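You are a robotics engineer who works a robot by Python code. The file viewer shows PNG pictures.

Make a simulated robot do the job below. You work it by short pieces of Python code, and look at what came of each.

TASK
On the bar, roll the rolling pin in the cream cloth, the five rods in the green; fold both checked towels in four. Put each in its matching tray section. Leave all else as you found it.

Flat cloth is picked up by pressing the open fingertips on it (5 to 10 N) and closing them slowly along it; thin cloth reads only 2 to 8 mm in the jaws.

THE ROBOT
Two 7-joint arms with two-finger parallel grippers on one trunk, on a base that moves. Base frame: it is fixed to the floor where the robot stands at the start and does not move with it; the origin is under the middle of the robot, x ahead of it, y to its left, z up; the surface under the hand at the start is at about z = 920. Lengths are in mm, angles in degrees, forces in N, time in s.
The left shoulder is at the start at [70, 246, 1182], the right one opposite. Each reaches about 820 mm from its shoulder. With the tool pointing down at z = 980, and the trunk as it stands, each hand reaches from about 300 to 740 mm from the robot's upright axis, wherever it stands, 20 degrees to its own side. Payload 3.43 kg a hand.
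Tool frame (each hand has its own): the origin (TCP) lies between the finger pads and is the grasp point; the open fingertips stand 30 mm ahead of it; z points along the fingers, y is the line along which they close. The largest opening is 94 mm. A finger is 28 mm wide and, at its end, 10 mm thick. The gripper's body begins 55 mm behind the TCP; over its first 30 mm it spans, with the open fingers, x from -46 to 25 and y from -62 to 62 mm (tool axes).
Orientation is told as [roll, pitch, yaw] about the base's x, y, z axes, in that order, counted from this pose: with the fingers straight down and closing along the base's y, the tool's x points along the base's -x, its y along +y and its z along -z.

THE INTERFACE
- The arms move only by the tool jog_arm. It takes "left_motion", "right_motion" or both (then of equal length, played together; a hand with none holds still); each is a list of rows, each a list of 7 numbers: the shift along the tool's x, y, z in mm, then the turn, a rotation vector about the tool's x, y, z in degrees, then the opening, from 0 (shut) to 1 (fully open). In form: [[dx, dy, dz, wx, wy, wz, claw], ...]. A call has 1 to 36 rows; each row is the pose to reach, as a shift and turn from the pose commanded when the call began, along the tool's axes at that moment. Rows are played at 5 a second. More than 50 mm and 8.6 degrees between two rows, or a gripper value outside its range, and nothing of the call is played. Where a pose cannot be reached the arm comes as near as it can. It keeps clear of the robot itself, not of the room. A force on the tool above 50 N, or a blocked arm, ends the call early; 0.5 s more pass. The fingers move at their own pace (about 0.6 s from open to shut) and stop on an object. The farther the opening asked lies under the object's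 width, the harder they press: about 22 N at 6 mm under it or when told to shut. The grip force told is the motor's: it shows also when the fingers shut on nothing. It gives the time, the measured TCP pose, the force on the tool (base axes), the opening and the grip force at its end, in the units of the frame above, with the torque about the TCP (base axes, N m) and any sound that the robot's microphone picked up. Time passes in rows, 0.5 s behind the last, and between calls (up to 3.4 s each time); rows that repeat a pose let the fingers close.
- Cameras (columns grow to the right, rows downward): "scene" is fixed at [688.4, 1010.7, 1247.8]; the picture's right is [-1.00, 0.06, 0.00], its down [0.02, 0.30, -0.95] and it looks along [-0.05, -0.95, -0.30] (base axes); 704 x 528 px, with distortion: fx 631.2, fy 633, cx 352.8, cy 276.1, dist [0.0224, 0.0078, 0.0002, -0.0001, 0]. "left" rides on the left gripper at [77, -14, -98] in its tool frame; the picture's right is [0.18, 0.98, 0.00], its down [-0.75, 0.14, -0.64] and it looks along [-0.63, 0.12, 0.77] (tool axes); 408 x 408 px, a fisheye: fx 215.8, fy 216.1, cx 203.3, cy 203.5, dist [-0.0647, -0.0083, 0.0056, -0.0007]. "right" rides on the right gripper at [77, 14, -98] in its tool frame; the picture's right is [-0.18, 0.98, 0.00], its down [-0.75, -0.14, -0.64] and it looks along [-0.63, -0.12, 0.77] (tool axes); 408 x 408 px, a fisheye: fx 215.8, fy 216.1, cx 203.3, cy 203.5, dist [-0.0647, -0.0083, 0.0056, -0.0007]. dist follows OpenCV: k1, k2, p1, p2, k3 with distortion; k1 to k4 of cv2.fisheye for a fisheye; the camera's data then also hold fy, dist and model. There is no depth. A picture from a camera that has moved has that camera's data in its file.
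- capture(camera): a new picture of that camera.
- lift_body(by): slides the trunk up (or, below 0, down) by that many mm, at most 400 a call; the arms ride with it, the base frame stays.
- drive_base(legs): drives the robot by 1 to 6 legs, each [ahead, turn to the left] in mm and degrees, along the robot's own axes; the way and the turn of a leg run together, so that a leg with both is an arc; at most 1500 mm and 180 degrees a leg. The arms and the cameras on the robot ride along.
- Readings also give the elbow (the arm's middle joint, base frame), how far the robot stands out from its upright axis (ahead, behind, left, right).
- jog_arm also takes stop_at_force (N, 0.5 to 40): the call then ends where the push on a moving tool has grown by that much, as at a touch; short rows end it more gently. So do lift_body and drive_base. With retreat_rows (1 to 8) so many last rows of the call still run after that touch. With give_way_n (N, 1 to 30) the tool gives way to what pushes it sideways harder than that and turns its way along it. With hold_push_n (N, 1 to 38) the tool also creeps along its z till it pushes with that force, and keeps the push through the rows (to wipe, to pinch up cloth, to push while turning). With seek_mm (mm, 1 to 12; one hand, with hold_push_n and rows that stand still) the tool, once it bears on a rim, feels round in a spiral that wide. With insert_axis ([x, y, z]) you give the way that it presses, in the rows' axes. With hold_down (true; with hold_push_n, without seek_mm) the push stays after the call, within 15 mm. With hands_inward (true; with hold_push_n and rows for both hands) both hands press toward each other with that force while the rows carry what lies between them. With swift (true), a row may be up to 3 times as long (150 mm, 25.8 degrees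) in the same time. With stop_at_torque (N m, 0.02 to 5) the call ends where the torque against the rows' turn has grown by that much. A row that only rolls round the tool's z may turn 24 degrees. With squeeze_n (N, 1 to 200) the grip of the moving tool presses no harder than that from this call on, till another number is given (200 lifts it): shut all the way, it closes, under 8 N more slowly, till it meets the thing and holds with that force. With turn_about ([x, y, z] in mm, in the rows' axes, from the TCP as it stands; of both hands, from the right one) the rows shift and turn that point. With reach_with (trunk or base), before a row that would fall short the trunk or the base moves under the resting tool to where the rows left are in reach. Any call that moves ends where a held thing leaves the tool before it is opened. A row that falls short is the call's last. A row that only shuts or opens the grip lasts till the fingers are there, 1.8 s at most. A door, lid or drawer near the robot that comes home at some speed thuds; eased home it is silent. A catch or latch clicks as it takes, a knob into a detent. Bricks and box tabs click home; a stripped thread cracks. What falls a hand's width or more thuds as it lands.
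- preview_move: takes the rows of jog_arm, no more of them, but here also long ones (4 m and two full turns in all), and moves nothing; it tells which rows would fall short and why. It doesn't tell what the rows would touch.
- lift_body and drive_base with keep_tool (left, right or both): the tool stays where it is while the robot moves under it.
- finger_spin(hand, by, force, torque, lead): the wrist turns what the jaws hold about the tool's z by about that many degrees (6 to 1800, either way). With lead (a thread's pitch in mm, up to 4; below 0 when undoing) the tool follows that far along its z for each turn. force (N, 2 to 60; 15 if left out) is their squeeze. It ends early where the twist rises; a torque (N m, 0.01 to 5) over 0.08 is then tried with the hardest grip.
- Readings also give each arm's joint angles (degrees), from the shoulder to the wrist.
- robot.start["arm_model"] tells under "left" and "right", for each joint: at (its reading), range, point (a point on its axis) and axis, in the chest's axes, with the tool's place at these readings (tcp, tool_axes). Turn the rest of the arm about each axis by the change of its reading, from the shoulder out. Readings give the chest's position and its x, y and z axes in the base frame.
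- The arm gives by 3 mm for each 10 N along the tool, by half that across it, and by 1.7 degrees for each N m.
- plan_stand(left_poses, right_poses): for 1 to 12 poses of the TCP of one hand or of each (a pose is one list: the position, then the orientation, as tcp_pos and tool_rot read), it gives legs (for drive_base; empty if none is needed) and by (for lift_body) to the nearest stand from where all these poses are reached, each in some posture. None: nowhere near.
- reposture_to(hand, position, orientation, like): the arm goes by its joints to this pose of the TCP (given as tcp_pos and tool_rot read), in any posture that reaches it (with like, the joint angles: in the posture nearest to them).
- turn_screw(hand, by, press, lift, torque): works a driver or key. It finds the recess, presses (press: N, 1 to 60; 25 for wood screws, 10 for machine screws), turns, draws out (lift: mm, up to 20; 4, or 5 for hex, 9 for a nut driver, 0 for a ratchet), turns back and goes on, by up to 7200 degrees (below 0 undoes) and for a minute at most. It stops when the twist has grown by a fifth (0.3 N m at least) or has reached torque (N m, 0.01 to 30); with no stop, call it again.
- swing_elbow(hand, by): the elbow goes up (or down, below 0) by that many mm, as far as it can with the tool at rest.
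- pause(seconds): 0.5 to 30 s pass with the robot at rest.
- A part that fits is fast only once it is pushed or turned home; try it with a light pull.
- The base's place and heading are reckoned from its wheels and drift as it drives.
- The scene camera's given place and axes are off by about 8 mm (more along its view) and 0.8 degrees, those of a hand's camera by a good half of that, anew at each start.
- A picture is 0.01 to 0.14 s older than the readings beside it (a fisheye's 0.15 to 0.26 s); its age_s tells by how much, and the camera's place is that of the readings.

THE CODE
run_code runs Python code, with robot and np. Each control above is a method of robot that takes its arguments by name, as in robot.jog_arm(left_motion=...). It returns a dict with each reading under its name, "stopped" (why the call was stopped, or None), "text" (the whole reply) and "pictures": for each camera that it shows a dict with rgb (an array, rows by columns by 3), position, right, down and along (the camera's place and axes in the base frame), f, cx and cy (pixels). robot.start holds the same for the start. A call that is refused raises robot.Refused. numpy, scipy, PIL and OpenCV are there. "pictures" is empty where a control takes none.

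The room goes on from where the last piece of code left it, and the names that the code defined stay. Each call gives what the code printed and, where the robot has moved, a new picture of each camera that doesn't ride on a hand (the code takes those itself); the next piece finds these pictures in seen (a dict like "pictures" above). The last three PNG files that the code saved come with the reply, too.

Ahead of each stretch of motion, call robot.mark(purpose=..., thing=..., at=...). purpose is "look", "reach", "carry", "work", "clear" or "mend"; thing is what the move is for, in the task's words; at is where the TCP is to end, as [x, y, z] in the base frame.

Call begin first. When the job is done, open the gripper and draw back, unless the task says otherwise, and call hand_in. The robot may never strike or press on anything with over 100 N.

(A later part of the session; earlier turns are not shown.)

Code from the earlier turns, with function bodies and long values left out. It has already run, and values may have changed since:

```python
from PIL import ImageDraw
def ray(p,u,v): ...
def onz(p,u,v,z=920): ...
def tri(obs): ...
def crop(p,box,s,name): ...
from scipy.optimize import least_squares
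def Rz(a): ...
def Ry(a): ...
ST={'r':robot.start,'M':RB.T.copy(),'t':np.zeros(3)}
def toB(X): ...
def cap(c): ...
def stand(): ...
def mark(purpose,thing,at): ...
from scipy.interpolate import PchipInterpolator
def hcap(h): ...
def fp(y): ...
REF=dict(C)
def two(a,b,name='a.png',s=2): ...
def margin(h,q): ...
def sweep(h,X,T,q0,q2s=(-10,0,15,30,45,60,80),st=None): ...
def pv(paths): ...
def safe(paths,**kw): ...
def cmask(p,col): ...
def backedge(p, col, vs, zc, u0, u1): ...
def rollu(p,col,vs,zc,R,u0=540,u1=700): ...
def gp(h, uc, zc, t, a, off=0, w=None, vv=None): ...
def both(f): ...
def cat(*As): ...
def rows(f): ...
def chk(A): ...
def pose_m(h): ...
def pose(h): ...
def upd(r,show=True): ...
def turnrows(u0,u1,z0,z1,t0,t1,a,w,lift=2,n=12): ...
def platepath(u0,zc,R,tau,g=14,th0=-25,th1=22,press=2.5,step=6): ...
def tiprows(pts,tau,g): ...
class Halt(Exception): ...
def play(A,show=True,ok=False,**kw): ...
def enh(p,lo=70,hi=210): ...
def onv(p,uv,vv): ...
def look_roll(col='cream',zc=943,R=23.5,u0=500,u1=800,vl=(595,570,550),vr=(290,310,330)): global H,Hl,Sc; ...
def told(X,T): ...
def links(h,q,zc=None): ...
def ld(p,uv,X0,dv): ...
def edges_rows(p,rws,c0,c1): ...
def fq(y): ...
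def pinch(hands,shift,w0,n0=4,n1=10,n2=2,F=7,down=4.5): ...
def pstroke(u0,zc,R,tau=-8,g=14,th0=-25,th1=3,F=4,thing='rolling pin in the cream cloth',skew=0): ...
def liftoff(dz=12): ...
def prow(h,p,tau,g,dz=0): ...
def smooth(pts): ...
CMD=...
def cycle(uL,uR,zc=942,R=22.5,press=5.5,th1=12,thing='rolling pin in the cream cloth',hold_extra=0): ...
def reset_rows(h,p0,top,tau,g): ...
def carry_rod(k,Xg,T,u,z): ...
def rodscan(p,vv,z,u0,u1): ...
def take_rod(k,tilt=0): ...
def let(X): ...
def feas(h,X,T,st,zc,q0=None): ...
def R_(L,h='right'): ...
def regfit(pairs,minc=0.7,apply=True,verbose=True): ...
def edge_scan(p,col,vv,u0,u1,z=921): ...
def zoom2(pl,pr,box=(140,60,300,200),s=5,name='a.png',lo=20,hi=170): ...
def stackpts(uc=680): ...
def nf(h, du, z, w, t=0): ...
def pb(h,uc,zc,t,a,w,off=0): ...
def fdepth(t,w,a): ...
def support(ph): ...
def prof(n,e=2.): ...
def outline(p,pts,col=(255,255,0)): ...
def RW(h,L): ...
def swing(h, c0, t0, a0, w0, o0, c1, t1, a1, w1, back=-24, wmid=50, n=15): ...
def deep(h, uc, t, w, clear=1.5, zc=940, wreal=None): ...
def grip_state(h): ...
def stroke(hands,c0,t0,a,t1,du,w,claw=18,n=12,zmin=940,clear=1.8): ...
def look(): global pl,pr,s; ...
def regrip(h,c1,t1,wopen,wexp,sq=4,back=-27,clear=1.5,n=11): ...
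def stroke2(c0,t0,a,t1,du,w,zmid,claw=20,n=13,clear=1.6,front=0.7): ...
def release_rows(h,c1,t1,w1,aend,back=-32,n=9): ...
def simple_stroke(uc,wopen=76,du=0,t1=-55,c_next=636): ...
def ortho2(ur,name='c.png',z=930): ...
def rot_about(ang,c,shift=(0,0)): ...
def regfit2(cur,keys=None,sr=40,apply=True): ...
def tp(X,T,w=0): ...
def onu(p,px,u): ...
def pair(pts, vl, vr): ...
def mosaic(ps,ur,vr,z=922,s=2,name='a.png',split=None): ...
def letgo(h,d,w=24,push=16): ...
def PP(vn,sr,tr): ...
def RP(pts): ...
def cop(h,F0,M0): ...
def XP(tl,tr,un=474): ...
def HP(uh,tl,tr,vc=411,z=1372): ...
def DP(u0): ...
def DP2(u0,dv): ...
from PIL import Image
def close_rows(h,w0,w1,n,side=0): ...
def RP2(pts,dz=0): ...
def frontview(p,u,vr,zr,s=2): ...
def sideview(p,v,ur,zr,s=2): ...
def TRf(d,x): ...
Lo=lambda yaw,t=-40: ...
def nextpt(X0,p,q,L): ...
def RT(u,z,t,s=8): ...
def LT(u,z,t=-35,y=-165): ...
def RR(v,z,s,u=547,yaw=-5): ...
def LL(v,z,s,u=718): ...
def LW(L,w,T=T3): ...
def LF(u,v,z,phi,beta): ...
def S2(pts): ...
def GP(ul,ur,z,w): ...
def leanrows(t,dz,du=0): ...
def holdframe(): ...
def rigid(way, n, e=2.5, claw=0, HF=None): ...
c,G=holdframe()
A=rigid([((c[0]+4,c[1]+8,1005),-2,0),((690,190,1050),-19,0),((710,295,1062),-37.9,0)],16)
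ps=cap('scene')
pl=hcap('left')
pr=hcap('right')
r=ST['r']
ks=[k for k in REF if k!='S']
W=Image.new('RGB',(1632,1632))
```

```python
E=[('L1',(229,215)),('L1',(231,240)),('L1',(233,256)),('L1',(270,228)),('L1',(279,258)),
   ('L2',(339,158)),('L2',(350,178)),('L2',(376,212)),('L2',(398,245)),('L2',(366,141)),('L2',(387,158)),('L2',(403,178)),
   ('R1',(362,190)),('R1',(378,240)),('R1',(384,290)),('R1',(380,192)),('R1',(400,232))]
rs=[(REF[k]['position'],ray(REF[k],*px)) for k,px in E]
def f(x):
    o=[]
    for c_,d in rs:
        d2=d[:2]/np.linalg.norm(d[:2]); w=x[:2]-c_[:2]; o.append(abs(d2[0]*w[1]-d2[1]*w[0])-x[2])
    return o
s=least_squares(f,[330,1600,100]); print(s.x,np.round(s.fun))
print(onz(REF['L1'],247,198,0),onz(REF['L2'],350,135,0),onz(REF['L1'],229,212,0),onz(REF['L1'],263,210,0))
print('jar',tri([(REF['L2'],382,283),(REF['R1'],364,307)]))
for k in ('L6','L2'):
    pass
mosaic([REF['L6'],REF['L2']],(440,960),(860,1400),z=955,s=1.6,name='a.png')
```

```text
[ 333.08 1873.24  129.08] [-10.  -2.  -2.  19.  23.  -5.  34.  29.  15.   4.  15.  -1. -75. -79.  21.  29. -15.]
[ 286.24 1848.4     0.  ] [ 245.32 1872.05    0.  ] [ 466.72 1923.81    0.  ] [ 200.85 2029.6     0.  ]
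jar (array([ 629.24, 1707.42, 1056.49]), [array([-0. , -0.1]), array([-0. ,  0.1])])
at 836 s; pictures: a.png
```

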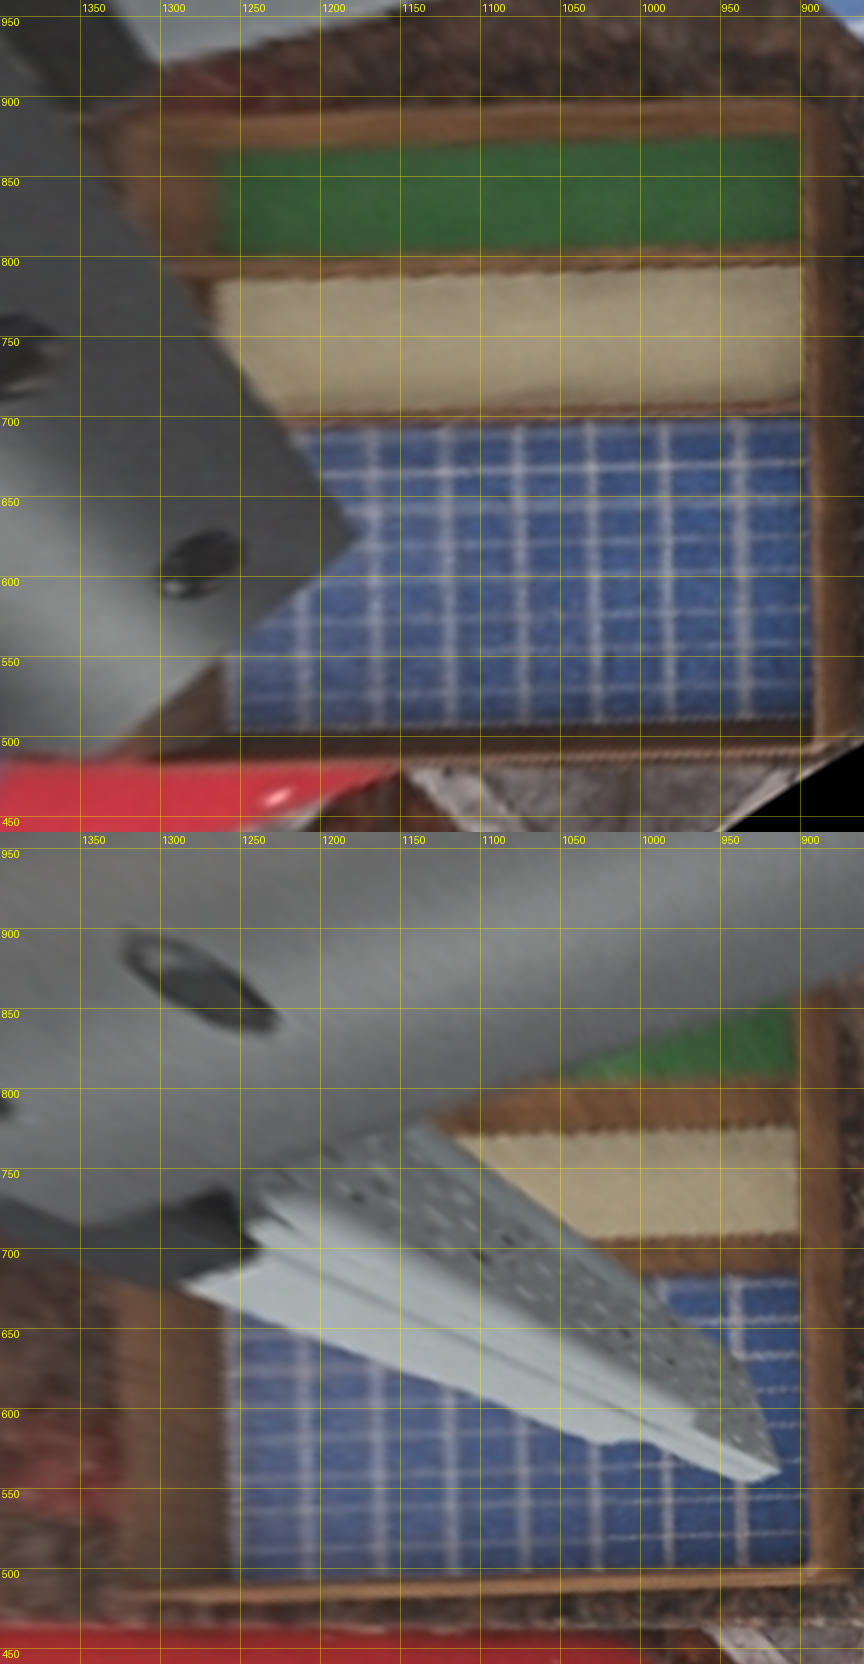

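```python
def setstand(u,v,hd):
    s0=stand(); rot_about(hd-s0[2],s0,(u-s0[0],v-s0[1]))
s0=stand()
mark('carry','green cloth with the five rods',(690,1090,1080))
r=robot.drive_base(legs=[[0,-63.6],[-432,0],[0,103]]); upd(r)
CMD['left']=CMD['right']=None
print(stand())
if not r['stopped']:
    h1=s0[2]-63.6*0.96
    setstand(s0[0]-432*np.cos(np.radians(h1)),s0[1]-432*np.sin(np.radians(h1)),h1+103*0.96); print(stand())
pl=hcap('left'); pr=hcap('right'); two(pl,pr,'a.png')
```

```text
t 868.0 stopped: stopped in leg 2: the robot was blocked (the scanner: something stands in the base's way); the commanded pose is now the measured one stand [202.  857.  -96.2] chest z 1239.2
  left [ 330.4  297.2 1081. ] z [-0.27 -0.72 -0.64] y [-0.19 -0.61  0.77] w 21.8 gf 10.7 F [1.4, 2.8, -2.5] q [ 110   64   62  127 -122  -57   -2]
  right [ 176.5  346.9 1080.6] z [-0.15 -0.75 -0.64] y [ 0.18  0.62 -0.77] w 24.0 gf 10.3 F [-2.0, 0.3, -1.4] q [  90   15   84  109 -103 -114   51]
   ['stops so far: 4, the hardest at 62 N']
(np.float64(202.01261942049746), np.float64(856.9911804999128), np.float64(-96.17623340282155))
at 868 s; pictures: scene, a.png
```

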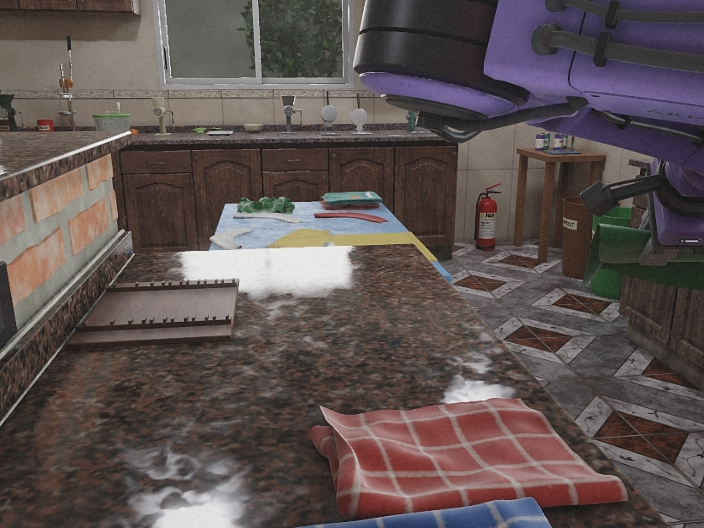

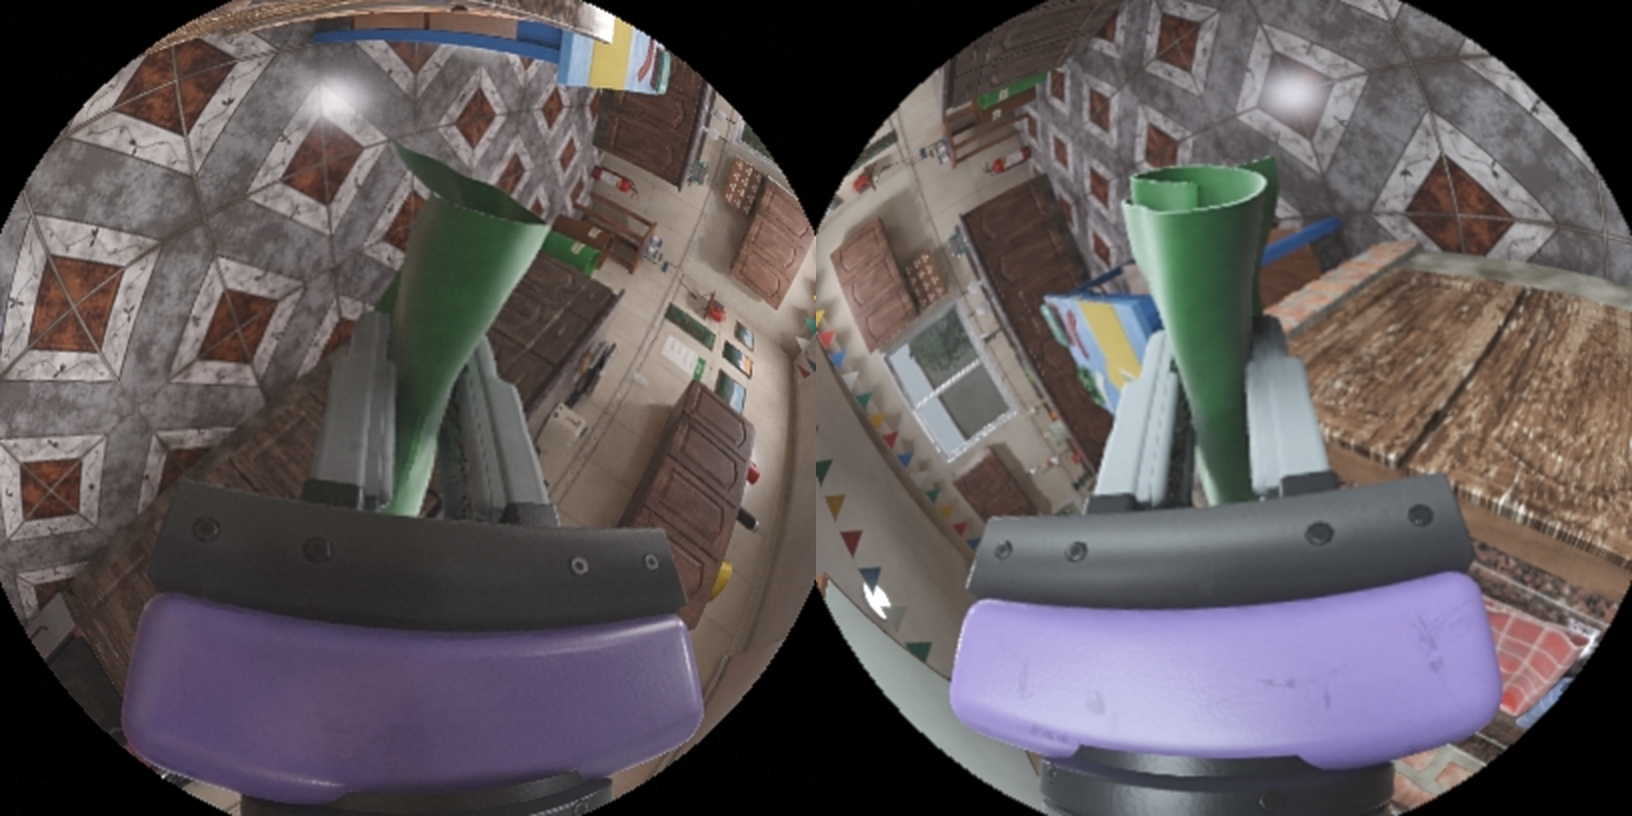

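```python
print(ST['r']['text'])
W=Image.new('RGB',(1600,1000))
W.paste(crop(pl,(150,60,310,260),5,'t.png'),(0,0)); W.paste(crop(pr,(120,60,280,260),5,'t.png'),(800,0)); W.save('a.png')
import os; os.remove('t.png')
ps=cap('scene'); crop(ps,(560,160,704,320),6,'b.png')
```

```text
time_s: 868.0
left_tcp_pos: [283.4, 320.6, 1081.0]
left_tool_rot: [50.1, -1.7, 164.0]
left_ft_force: [1.4, 2.8, -2.5]
left_ft_torque: [-0.4, 0.06, -0.05]
left_grip_width: 21.8
left_finger_force: 10.7
left_joint angles: [110.5, 63.6, 61.5, 127.1, -121.6, -57.1, -1.9]
left_elbow: [608.0, 628.0, 1279.0]
right_tcp_pos: [127.1, 362.0, 1080.6]
right_tool_rot: [-50.1, -2.3, -10.3]
right_ft_force: [-2.0, 0.3, -1.4]
right_ft_torque: [-0.07, -0.11, 0.2]
right_grip_width: 24.0
right_finger_force: 10.3
right_joint angles: [90.5, 14.8, 83.7, 108.8, -103.3, -114.1, 51.2]
right_elbow: [-185.0, 531.0, 1238.0]
trunk travel left (down, up): [-819.0, 21.0]
robot x, y, heading: [125.2, 872.7, -93.1]
stands out: [580.0, 270.0, 570.0, 350.0]
chest position: [126.2, 871.8, 1239.2]
chest axes: [[-0.0543, -0.9985, -0.0004], [0.9985, -0.0543, 0.0001], [-0.0001, -0.0004, 1.0]]
stops so far: 4, the hardest at 62 N
stopped in leg 2: the robot was blocked (the scanner: something stands in the base's way); the commanded pose is now the measured one
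at 868 s; pictures: a.png, b.png
```

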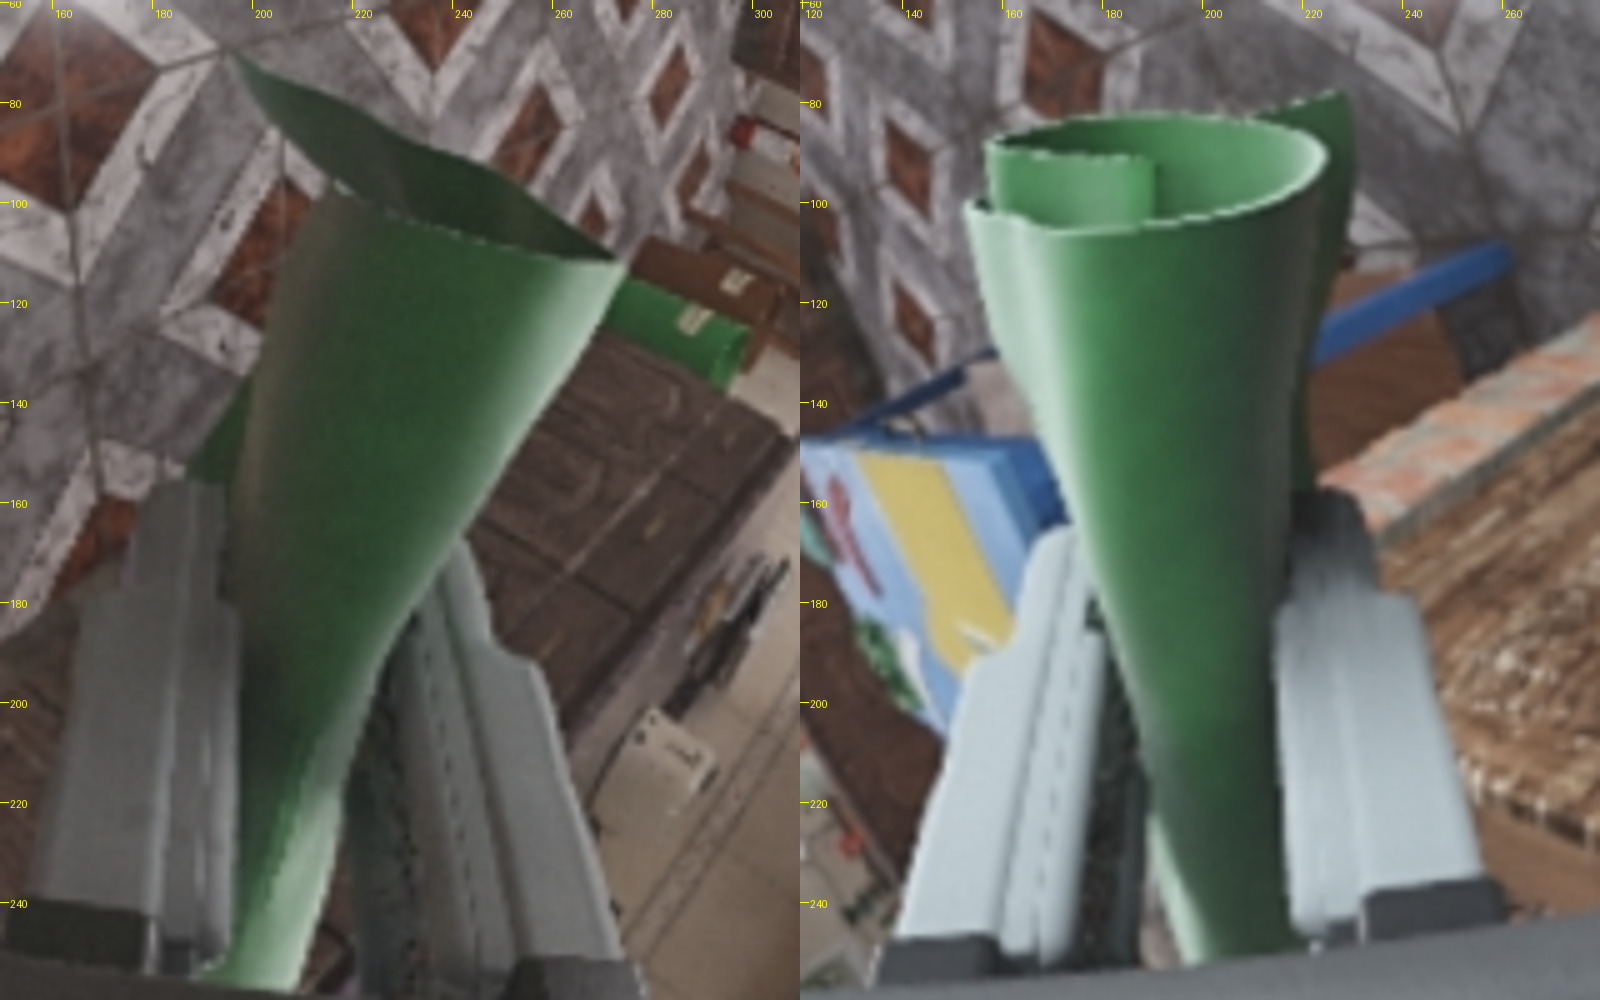

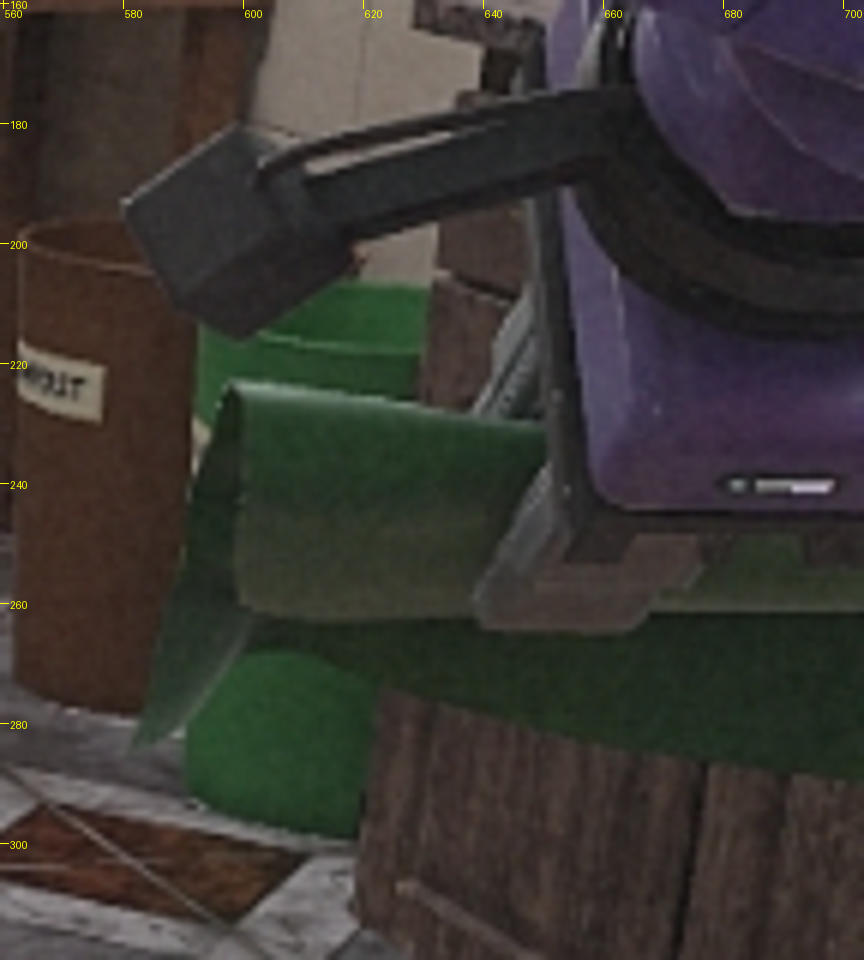

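```python
s1=stand()
mark('carry','green cloth with the five rods',(715,1065,1080))
r=robot.drive_base(legs=[[0,108]]); upd(r)
CMD['left']=CMD['right']=None
s2=stand(); print(s1,s2)
pl=hcap('left'); pr=hcap('right'); two(pl,pr,'a.png')
```

```text
t 888.7 stopped: None stand [207.4 855.5  14.4] chest z 1239.2
  left [ 682.  1169.7 1081.3] z [ 0.77  0.   -0.64] y [0.64 0.04 0.77] w 19.8 gf 10.6 F [-3.0, -0.8, -2.8] q [ 111   63   61  127 -122  -57   -2]
  right [ 689.6 1008.1 1080.7] z [ 0.76  0.12 -0.64] y [-0.64 -0.05 -0.77] w 23.2 gf 10.3 F [0.0, -0.4, -0.9] q [  91   15   84  109 -103 -114   51]
   ['stops so far: 4, the hardest at 62 N']
(np.float64(202.01261942049746), np.float64(856.9911804999128), np.float64(-96.17623340282155)) (np.float64(207.44029647984578), np.float64(855.4977543251644), np.float64(14.423766597178444))
at 889 s; pictures: scene, a.png
```

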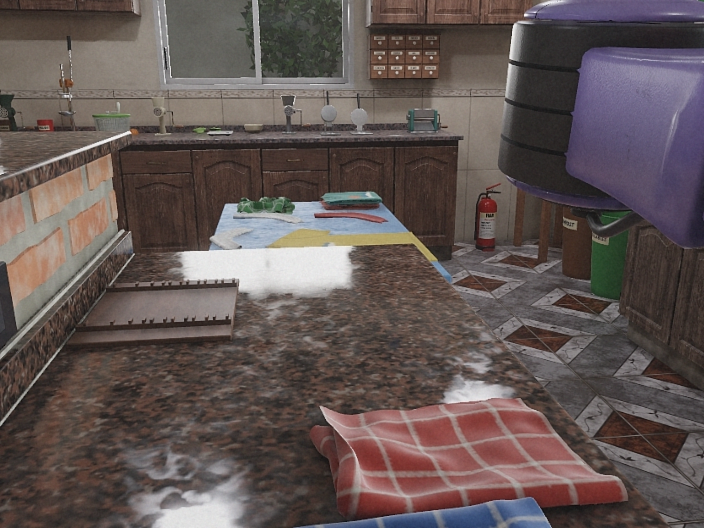

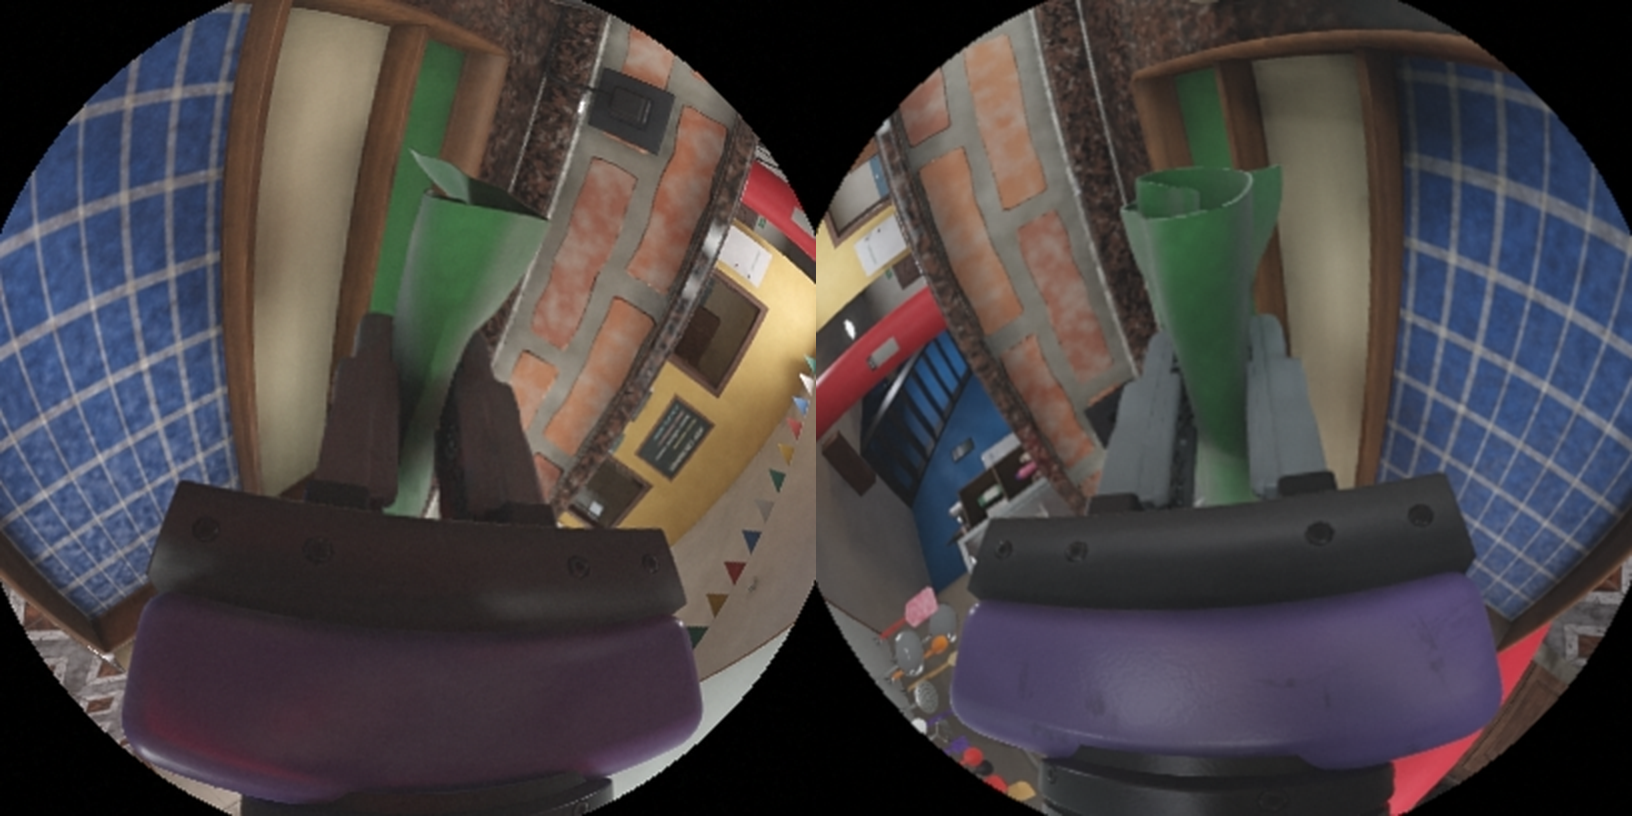

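```python
T1l,T1r=pl,pr
mosaic([pl,pr],(460,980),(840,1400),z=960,s=1.8,name='a.png')
W=Image.new('RGB',(1632,1632))
W.paste(crop(pl,(100,0,304,204),4,'b.png'),(0,0)); W.paste(crop(pr,(140,0,344,204),4,'b.png'),(816,0))
W.paste(crop(pl,(0,200,204,404),4,'b.png'),(0,816)); W.paste(crop(pr,(204,200,408,404),4,'b.png'),(816,816)); W.save('b.png')
print(pl['position'],pr['position'])
```

```text
[ 594.29 1248.61 1126.88] [ 614.63  913.28 1131.13]
at 889 s; pictures: a.png, b.png
```

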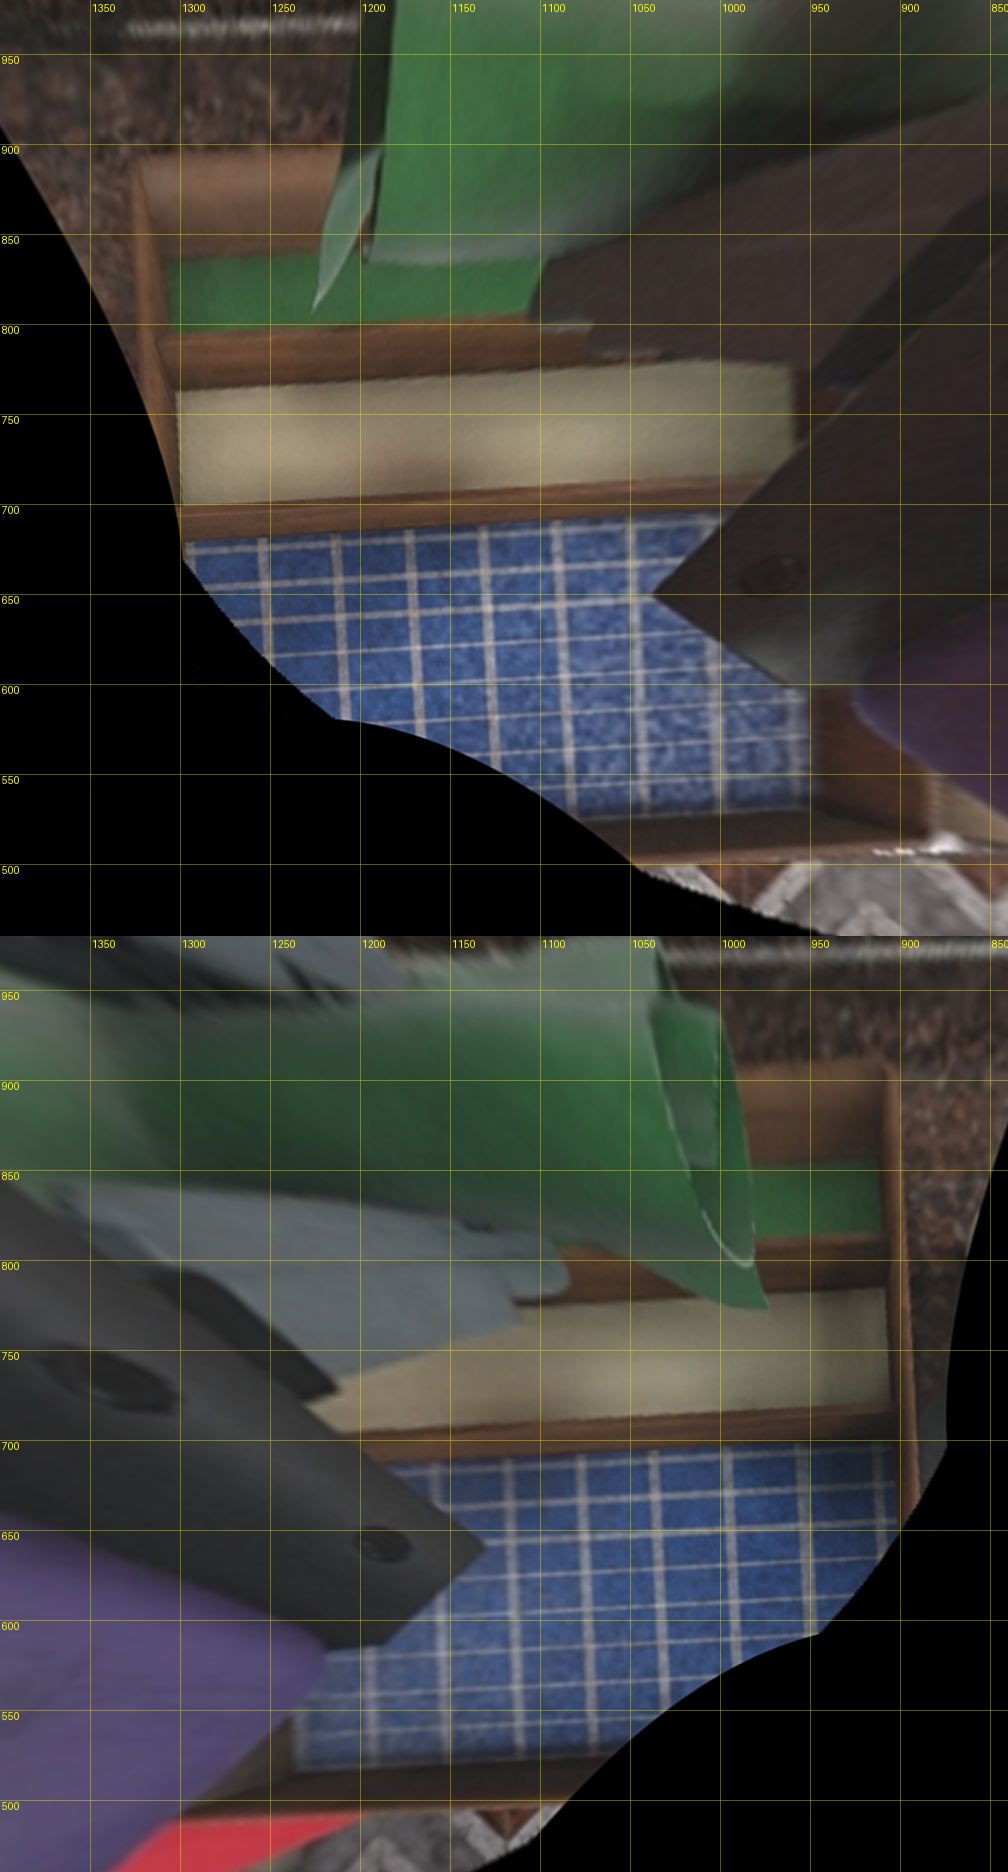

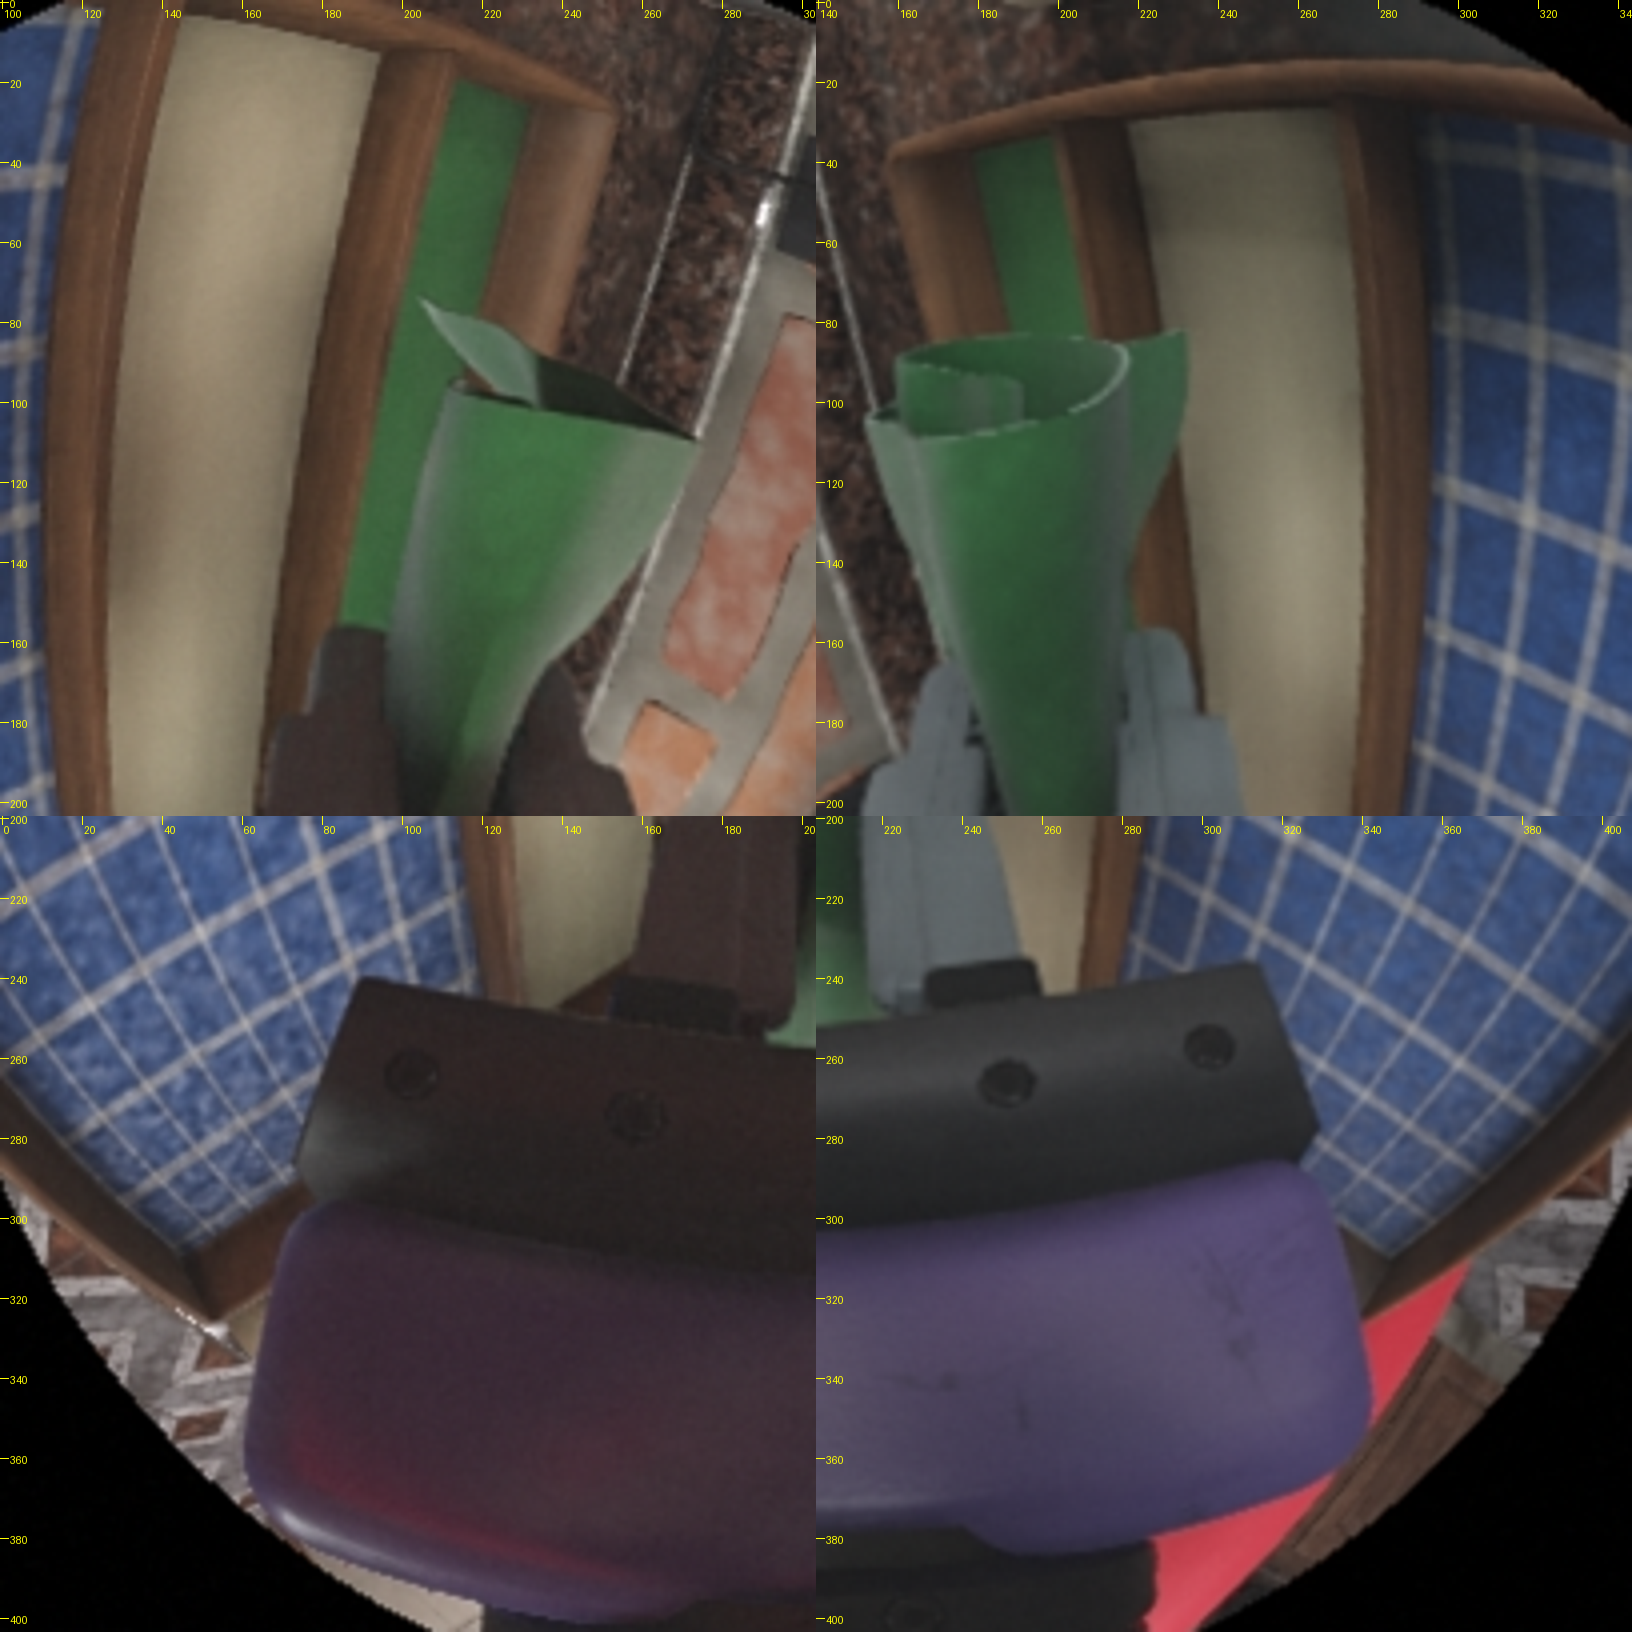

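```python
def rigid(way,n,e=2.5,claw=0,HF=None,ax=0):
    c,G=HF or holdframe()
    W=np.array([np.r_[c,0,0]]+[np.r_[a[0],a[1],a[2]] for a in way],float)
    d=np.linalg.norm(np.diff(W,axis=0)*[1,1,1,3,3],axis=1); s=np.r_[0,np.cumsum(d)]
    f=PchipInterpolator(s,W); out={h:[] for h in G}
    for k in prof(n,e):
        w=f(min(k,1)*s[-1]); R=Rz(w[3]+ax)@Ry(w[4])@Rz(-ax)
        for h in G: out[h].append((w[:3]+R@G[h][0],R@G[h][1],claw))
    return out
c,G=holdframe(); print(c,{h:np.round(G[h][0]+30*G[h][1][:,2],1) for h in G})
A=rigid([((760,1097,1012),0,5),((792,1100,992),0,9),((820,1102,982),0,15),((844,1103,970),0,23)],15,ax=2.7)
mark('carry','green cloth with the five rods',A['left'][-1][0])
if chk(A): r=play(A)
pl=hcap('left'); pr=hcap('right'); two(pl,pr,'a.png')
```

```text
[ 708.65 1090.8  1061.73] {'left': array([-3.7, 79. ,  0.3]), 'right': array([  3.7, -79. ,  -0.3])}
t 893.5 stopped: None stand [207.3 855.5  14.4] chest z 1239.0
  left [ 826.7 1181.5  996.9] z [ 0.46 -0.02 -0.89] y [0.89 0.05 0.46] w 19.6 gf 10.4 F [-0.3, -2.8, -1.8] q [ 99  29  63  72 -75 -54 -41]
  right [ 834.9 1020.1  996.3] z [ 0.44  0.11 -0.89] y [-0.89 -0.06 -0.45] w 23.2 gf 10.6 F [-0.9, 0.6, -0.9] q [ 82   8  89  64 -96 -84   5]
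   ['stops so far: 4, the hardest at 62 N']
at 894 s; pictures: scene, a.png
```

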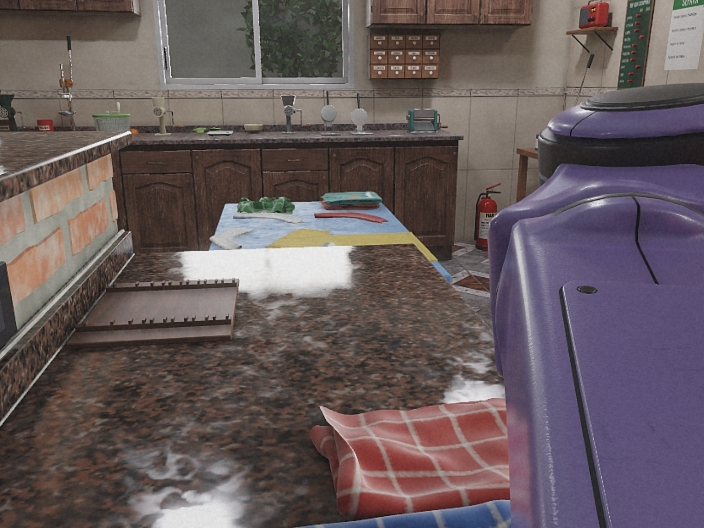

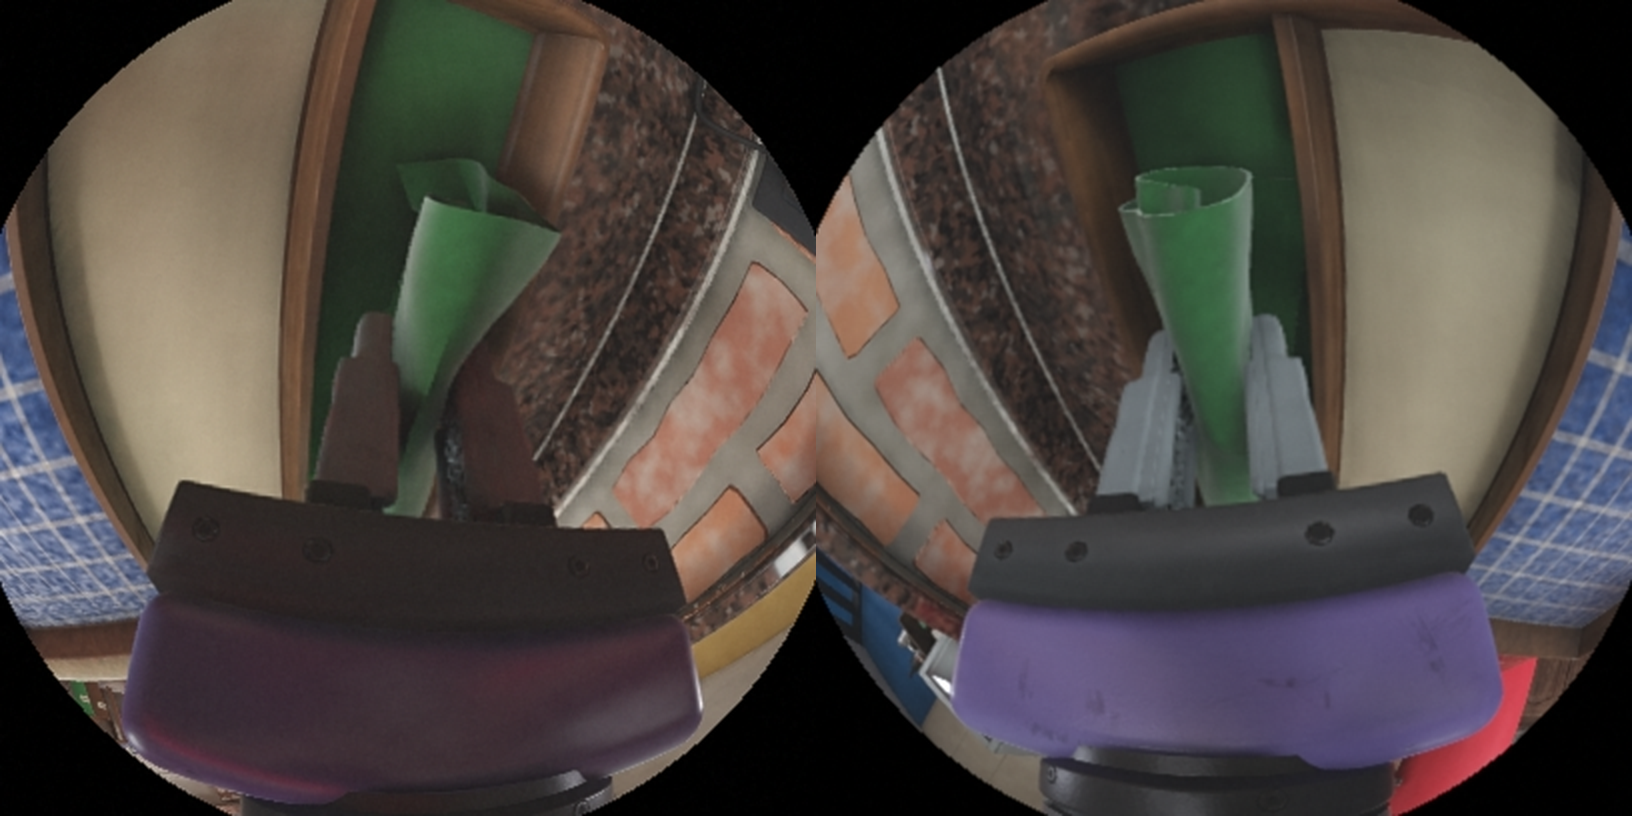

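```python
T2l,T2r=pl,pr
print('far +v corner',tri([(T1l,252,26),(T2l,303,20)]))
print('far -v corner',tri([(T1r,158,38),(T2r,115,35)]))
print('divider -v end',tri([(T1r,199,30),(T2r,229,8)]))
mosaic([pl,pr],(690,930),(870,1340),z=955,s=2.6,name='a.png')
print(pl['position'],pr['position'])
```

```text
far +v corner (array([ 907.91, 1331.05,  945.1 ]), [array([-0.5,  0.3]), array([ 0.8, -0.5])])
far -v corner (array([911.12, 906.31, 957.34]), [array([0.4, 0.4]), array([-0.6, -0.7])])
divider -v end (array([826.84, 905.7 , 948.7 ]), [array([0.1, 0.2]), array([-0.2, -0.5])])
[ 763.78 1262.12 1071.29] [ 785.72  926.69 1073.71]
at 894 s; pictures: a.png
```

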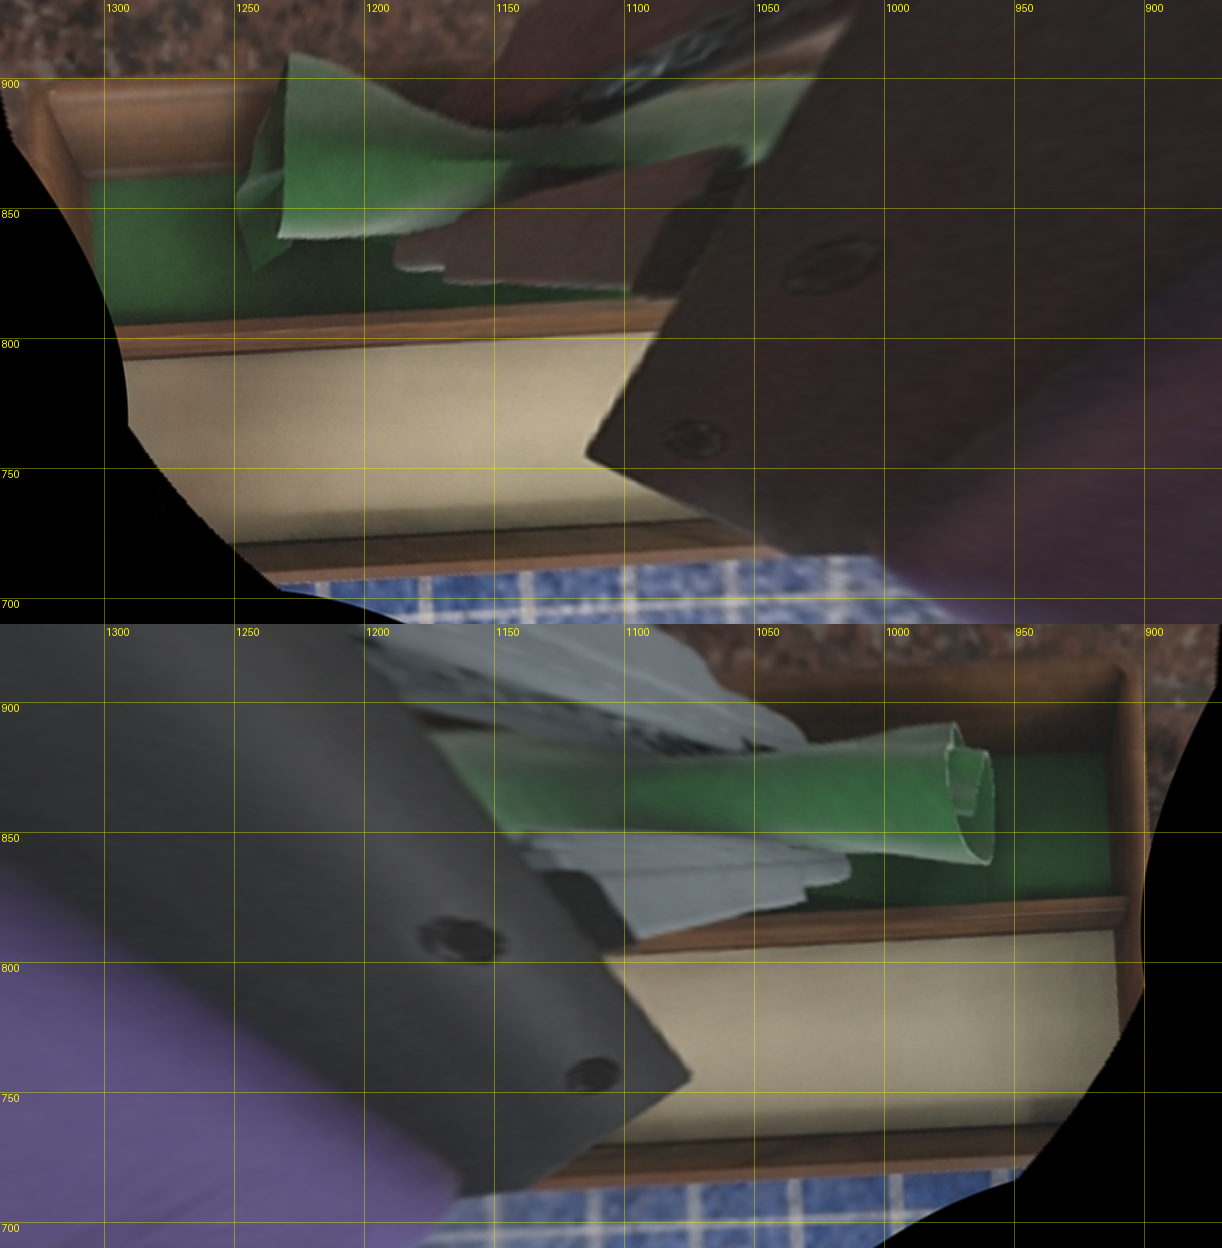

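```python
CMD['left']=CMD['right']=None
A=rigid([((852,1104,958),0,4),((856,1104,946),0,7)],6,e=1.5,ax=2.7)
mark('carry','green cloth with the five rods',A['left'][-1][0])
if chk(A): r=play(A,stop_at_force=5)
pl=hcap('left'); pr=hcap('right'); two(pl,pr,'a.png')
```

```text
t 895.3 stopped: None stand [207.3 855.5  14.4] chest z 1239.1
  left [ 841.3 1183.8  975.4] z [ 0.35 -0.02 -0.94] y [0.94 0.06 0.35] w 19.6 gf 10.8 F [-1.2, -2.7, 0.7] q [ 94  22  66  57 -64 -62 -49]
  right [ 849.1 1022.3  974.6] z [ 0.33  0.1  -0.94] y [-0.94 -0.07 -0.34] w 23.2 gf 10.4 F [-0.7, 1.0, 0.5] q [ 80   2  91  50 -89 -83  -6]
   ['stops so far: 4, the hardest at 62 N']
at 895 s; pictures: scene, a.png
```

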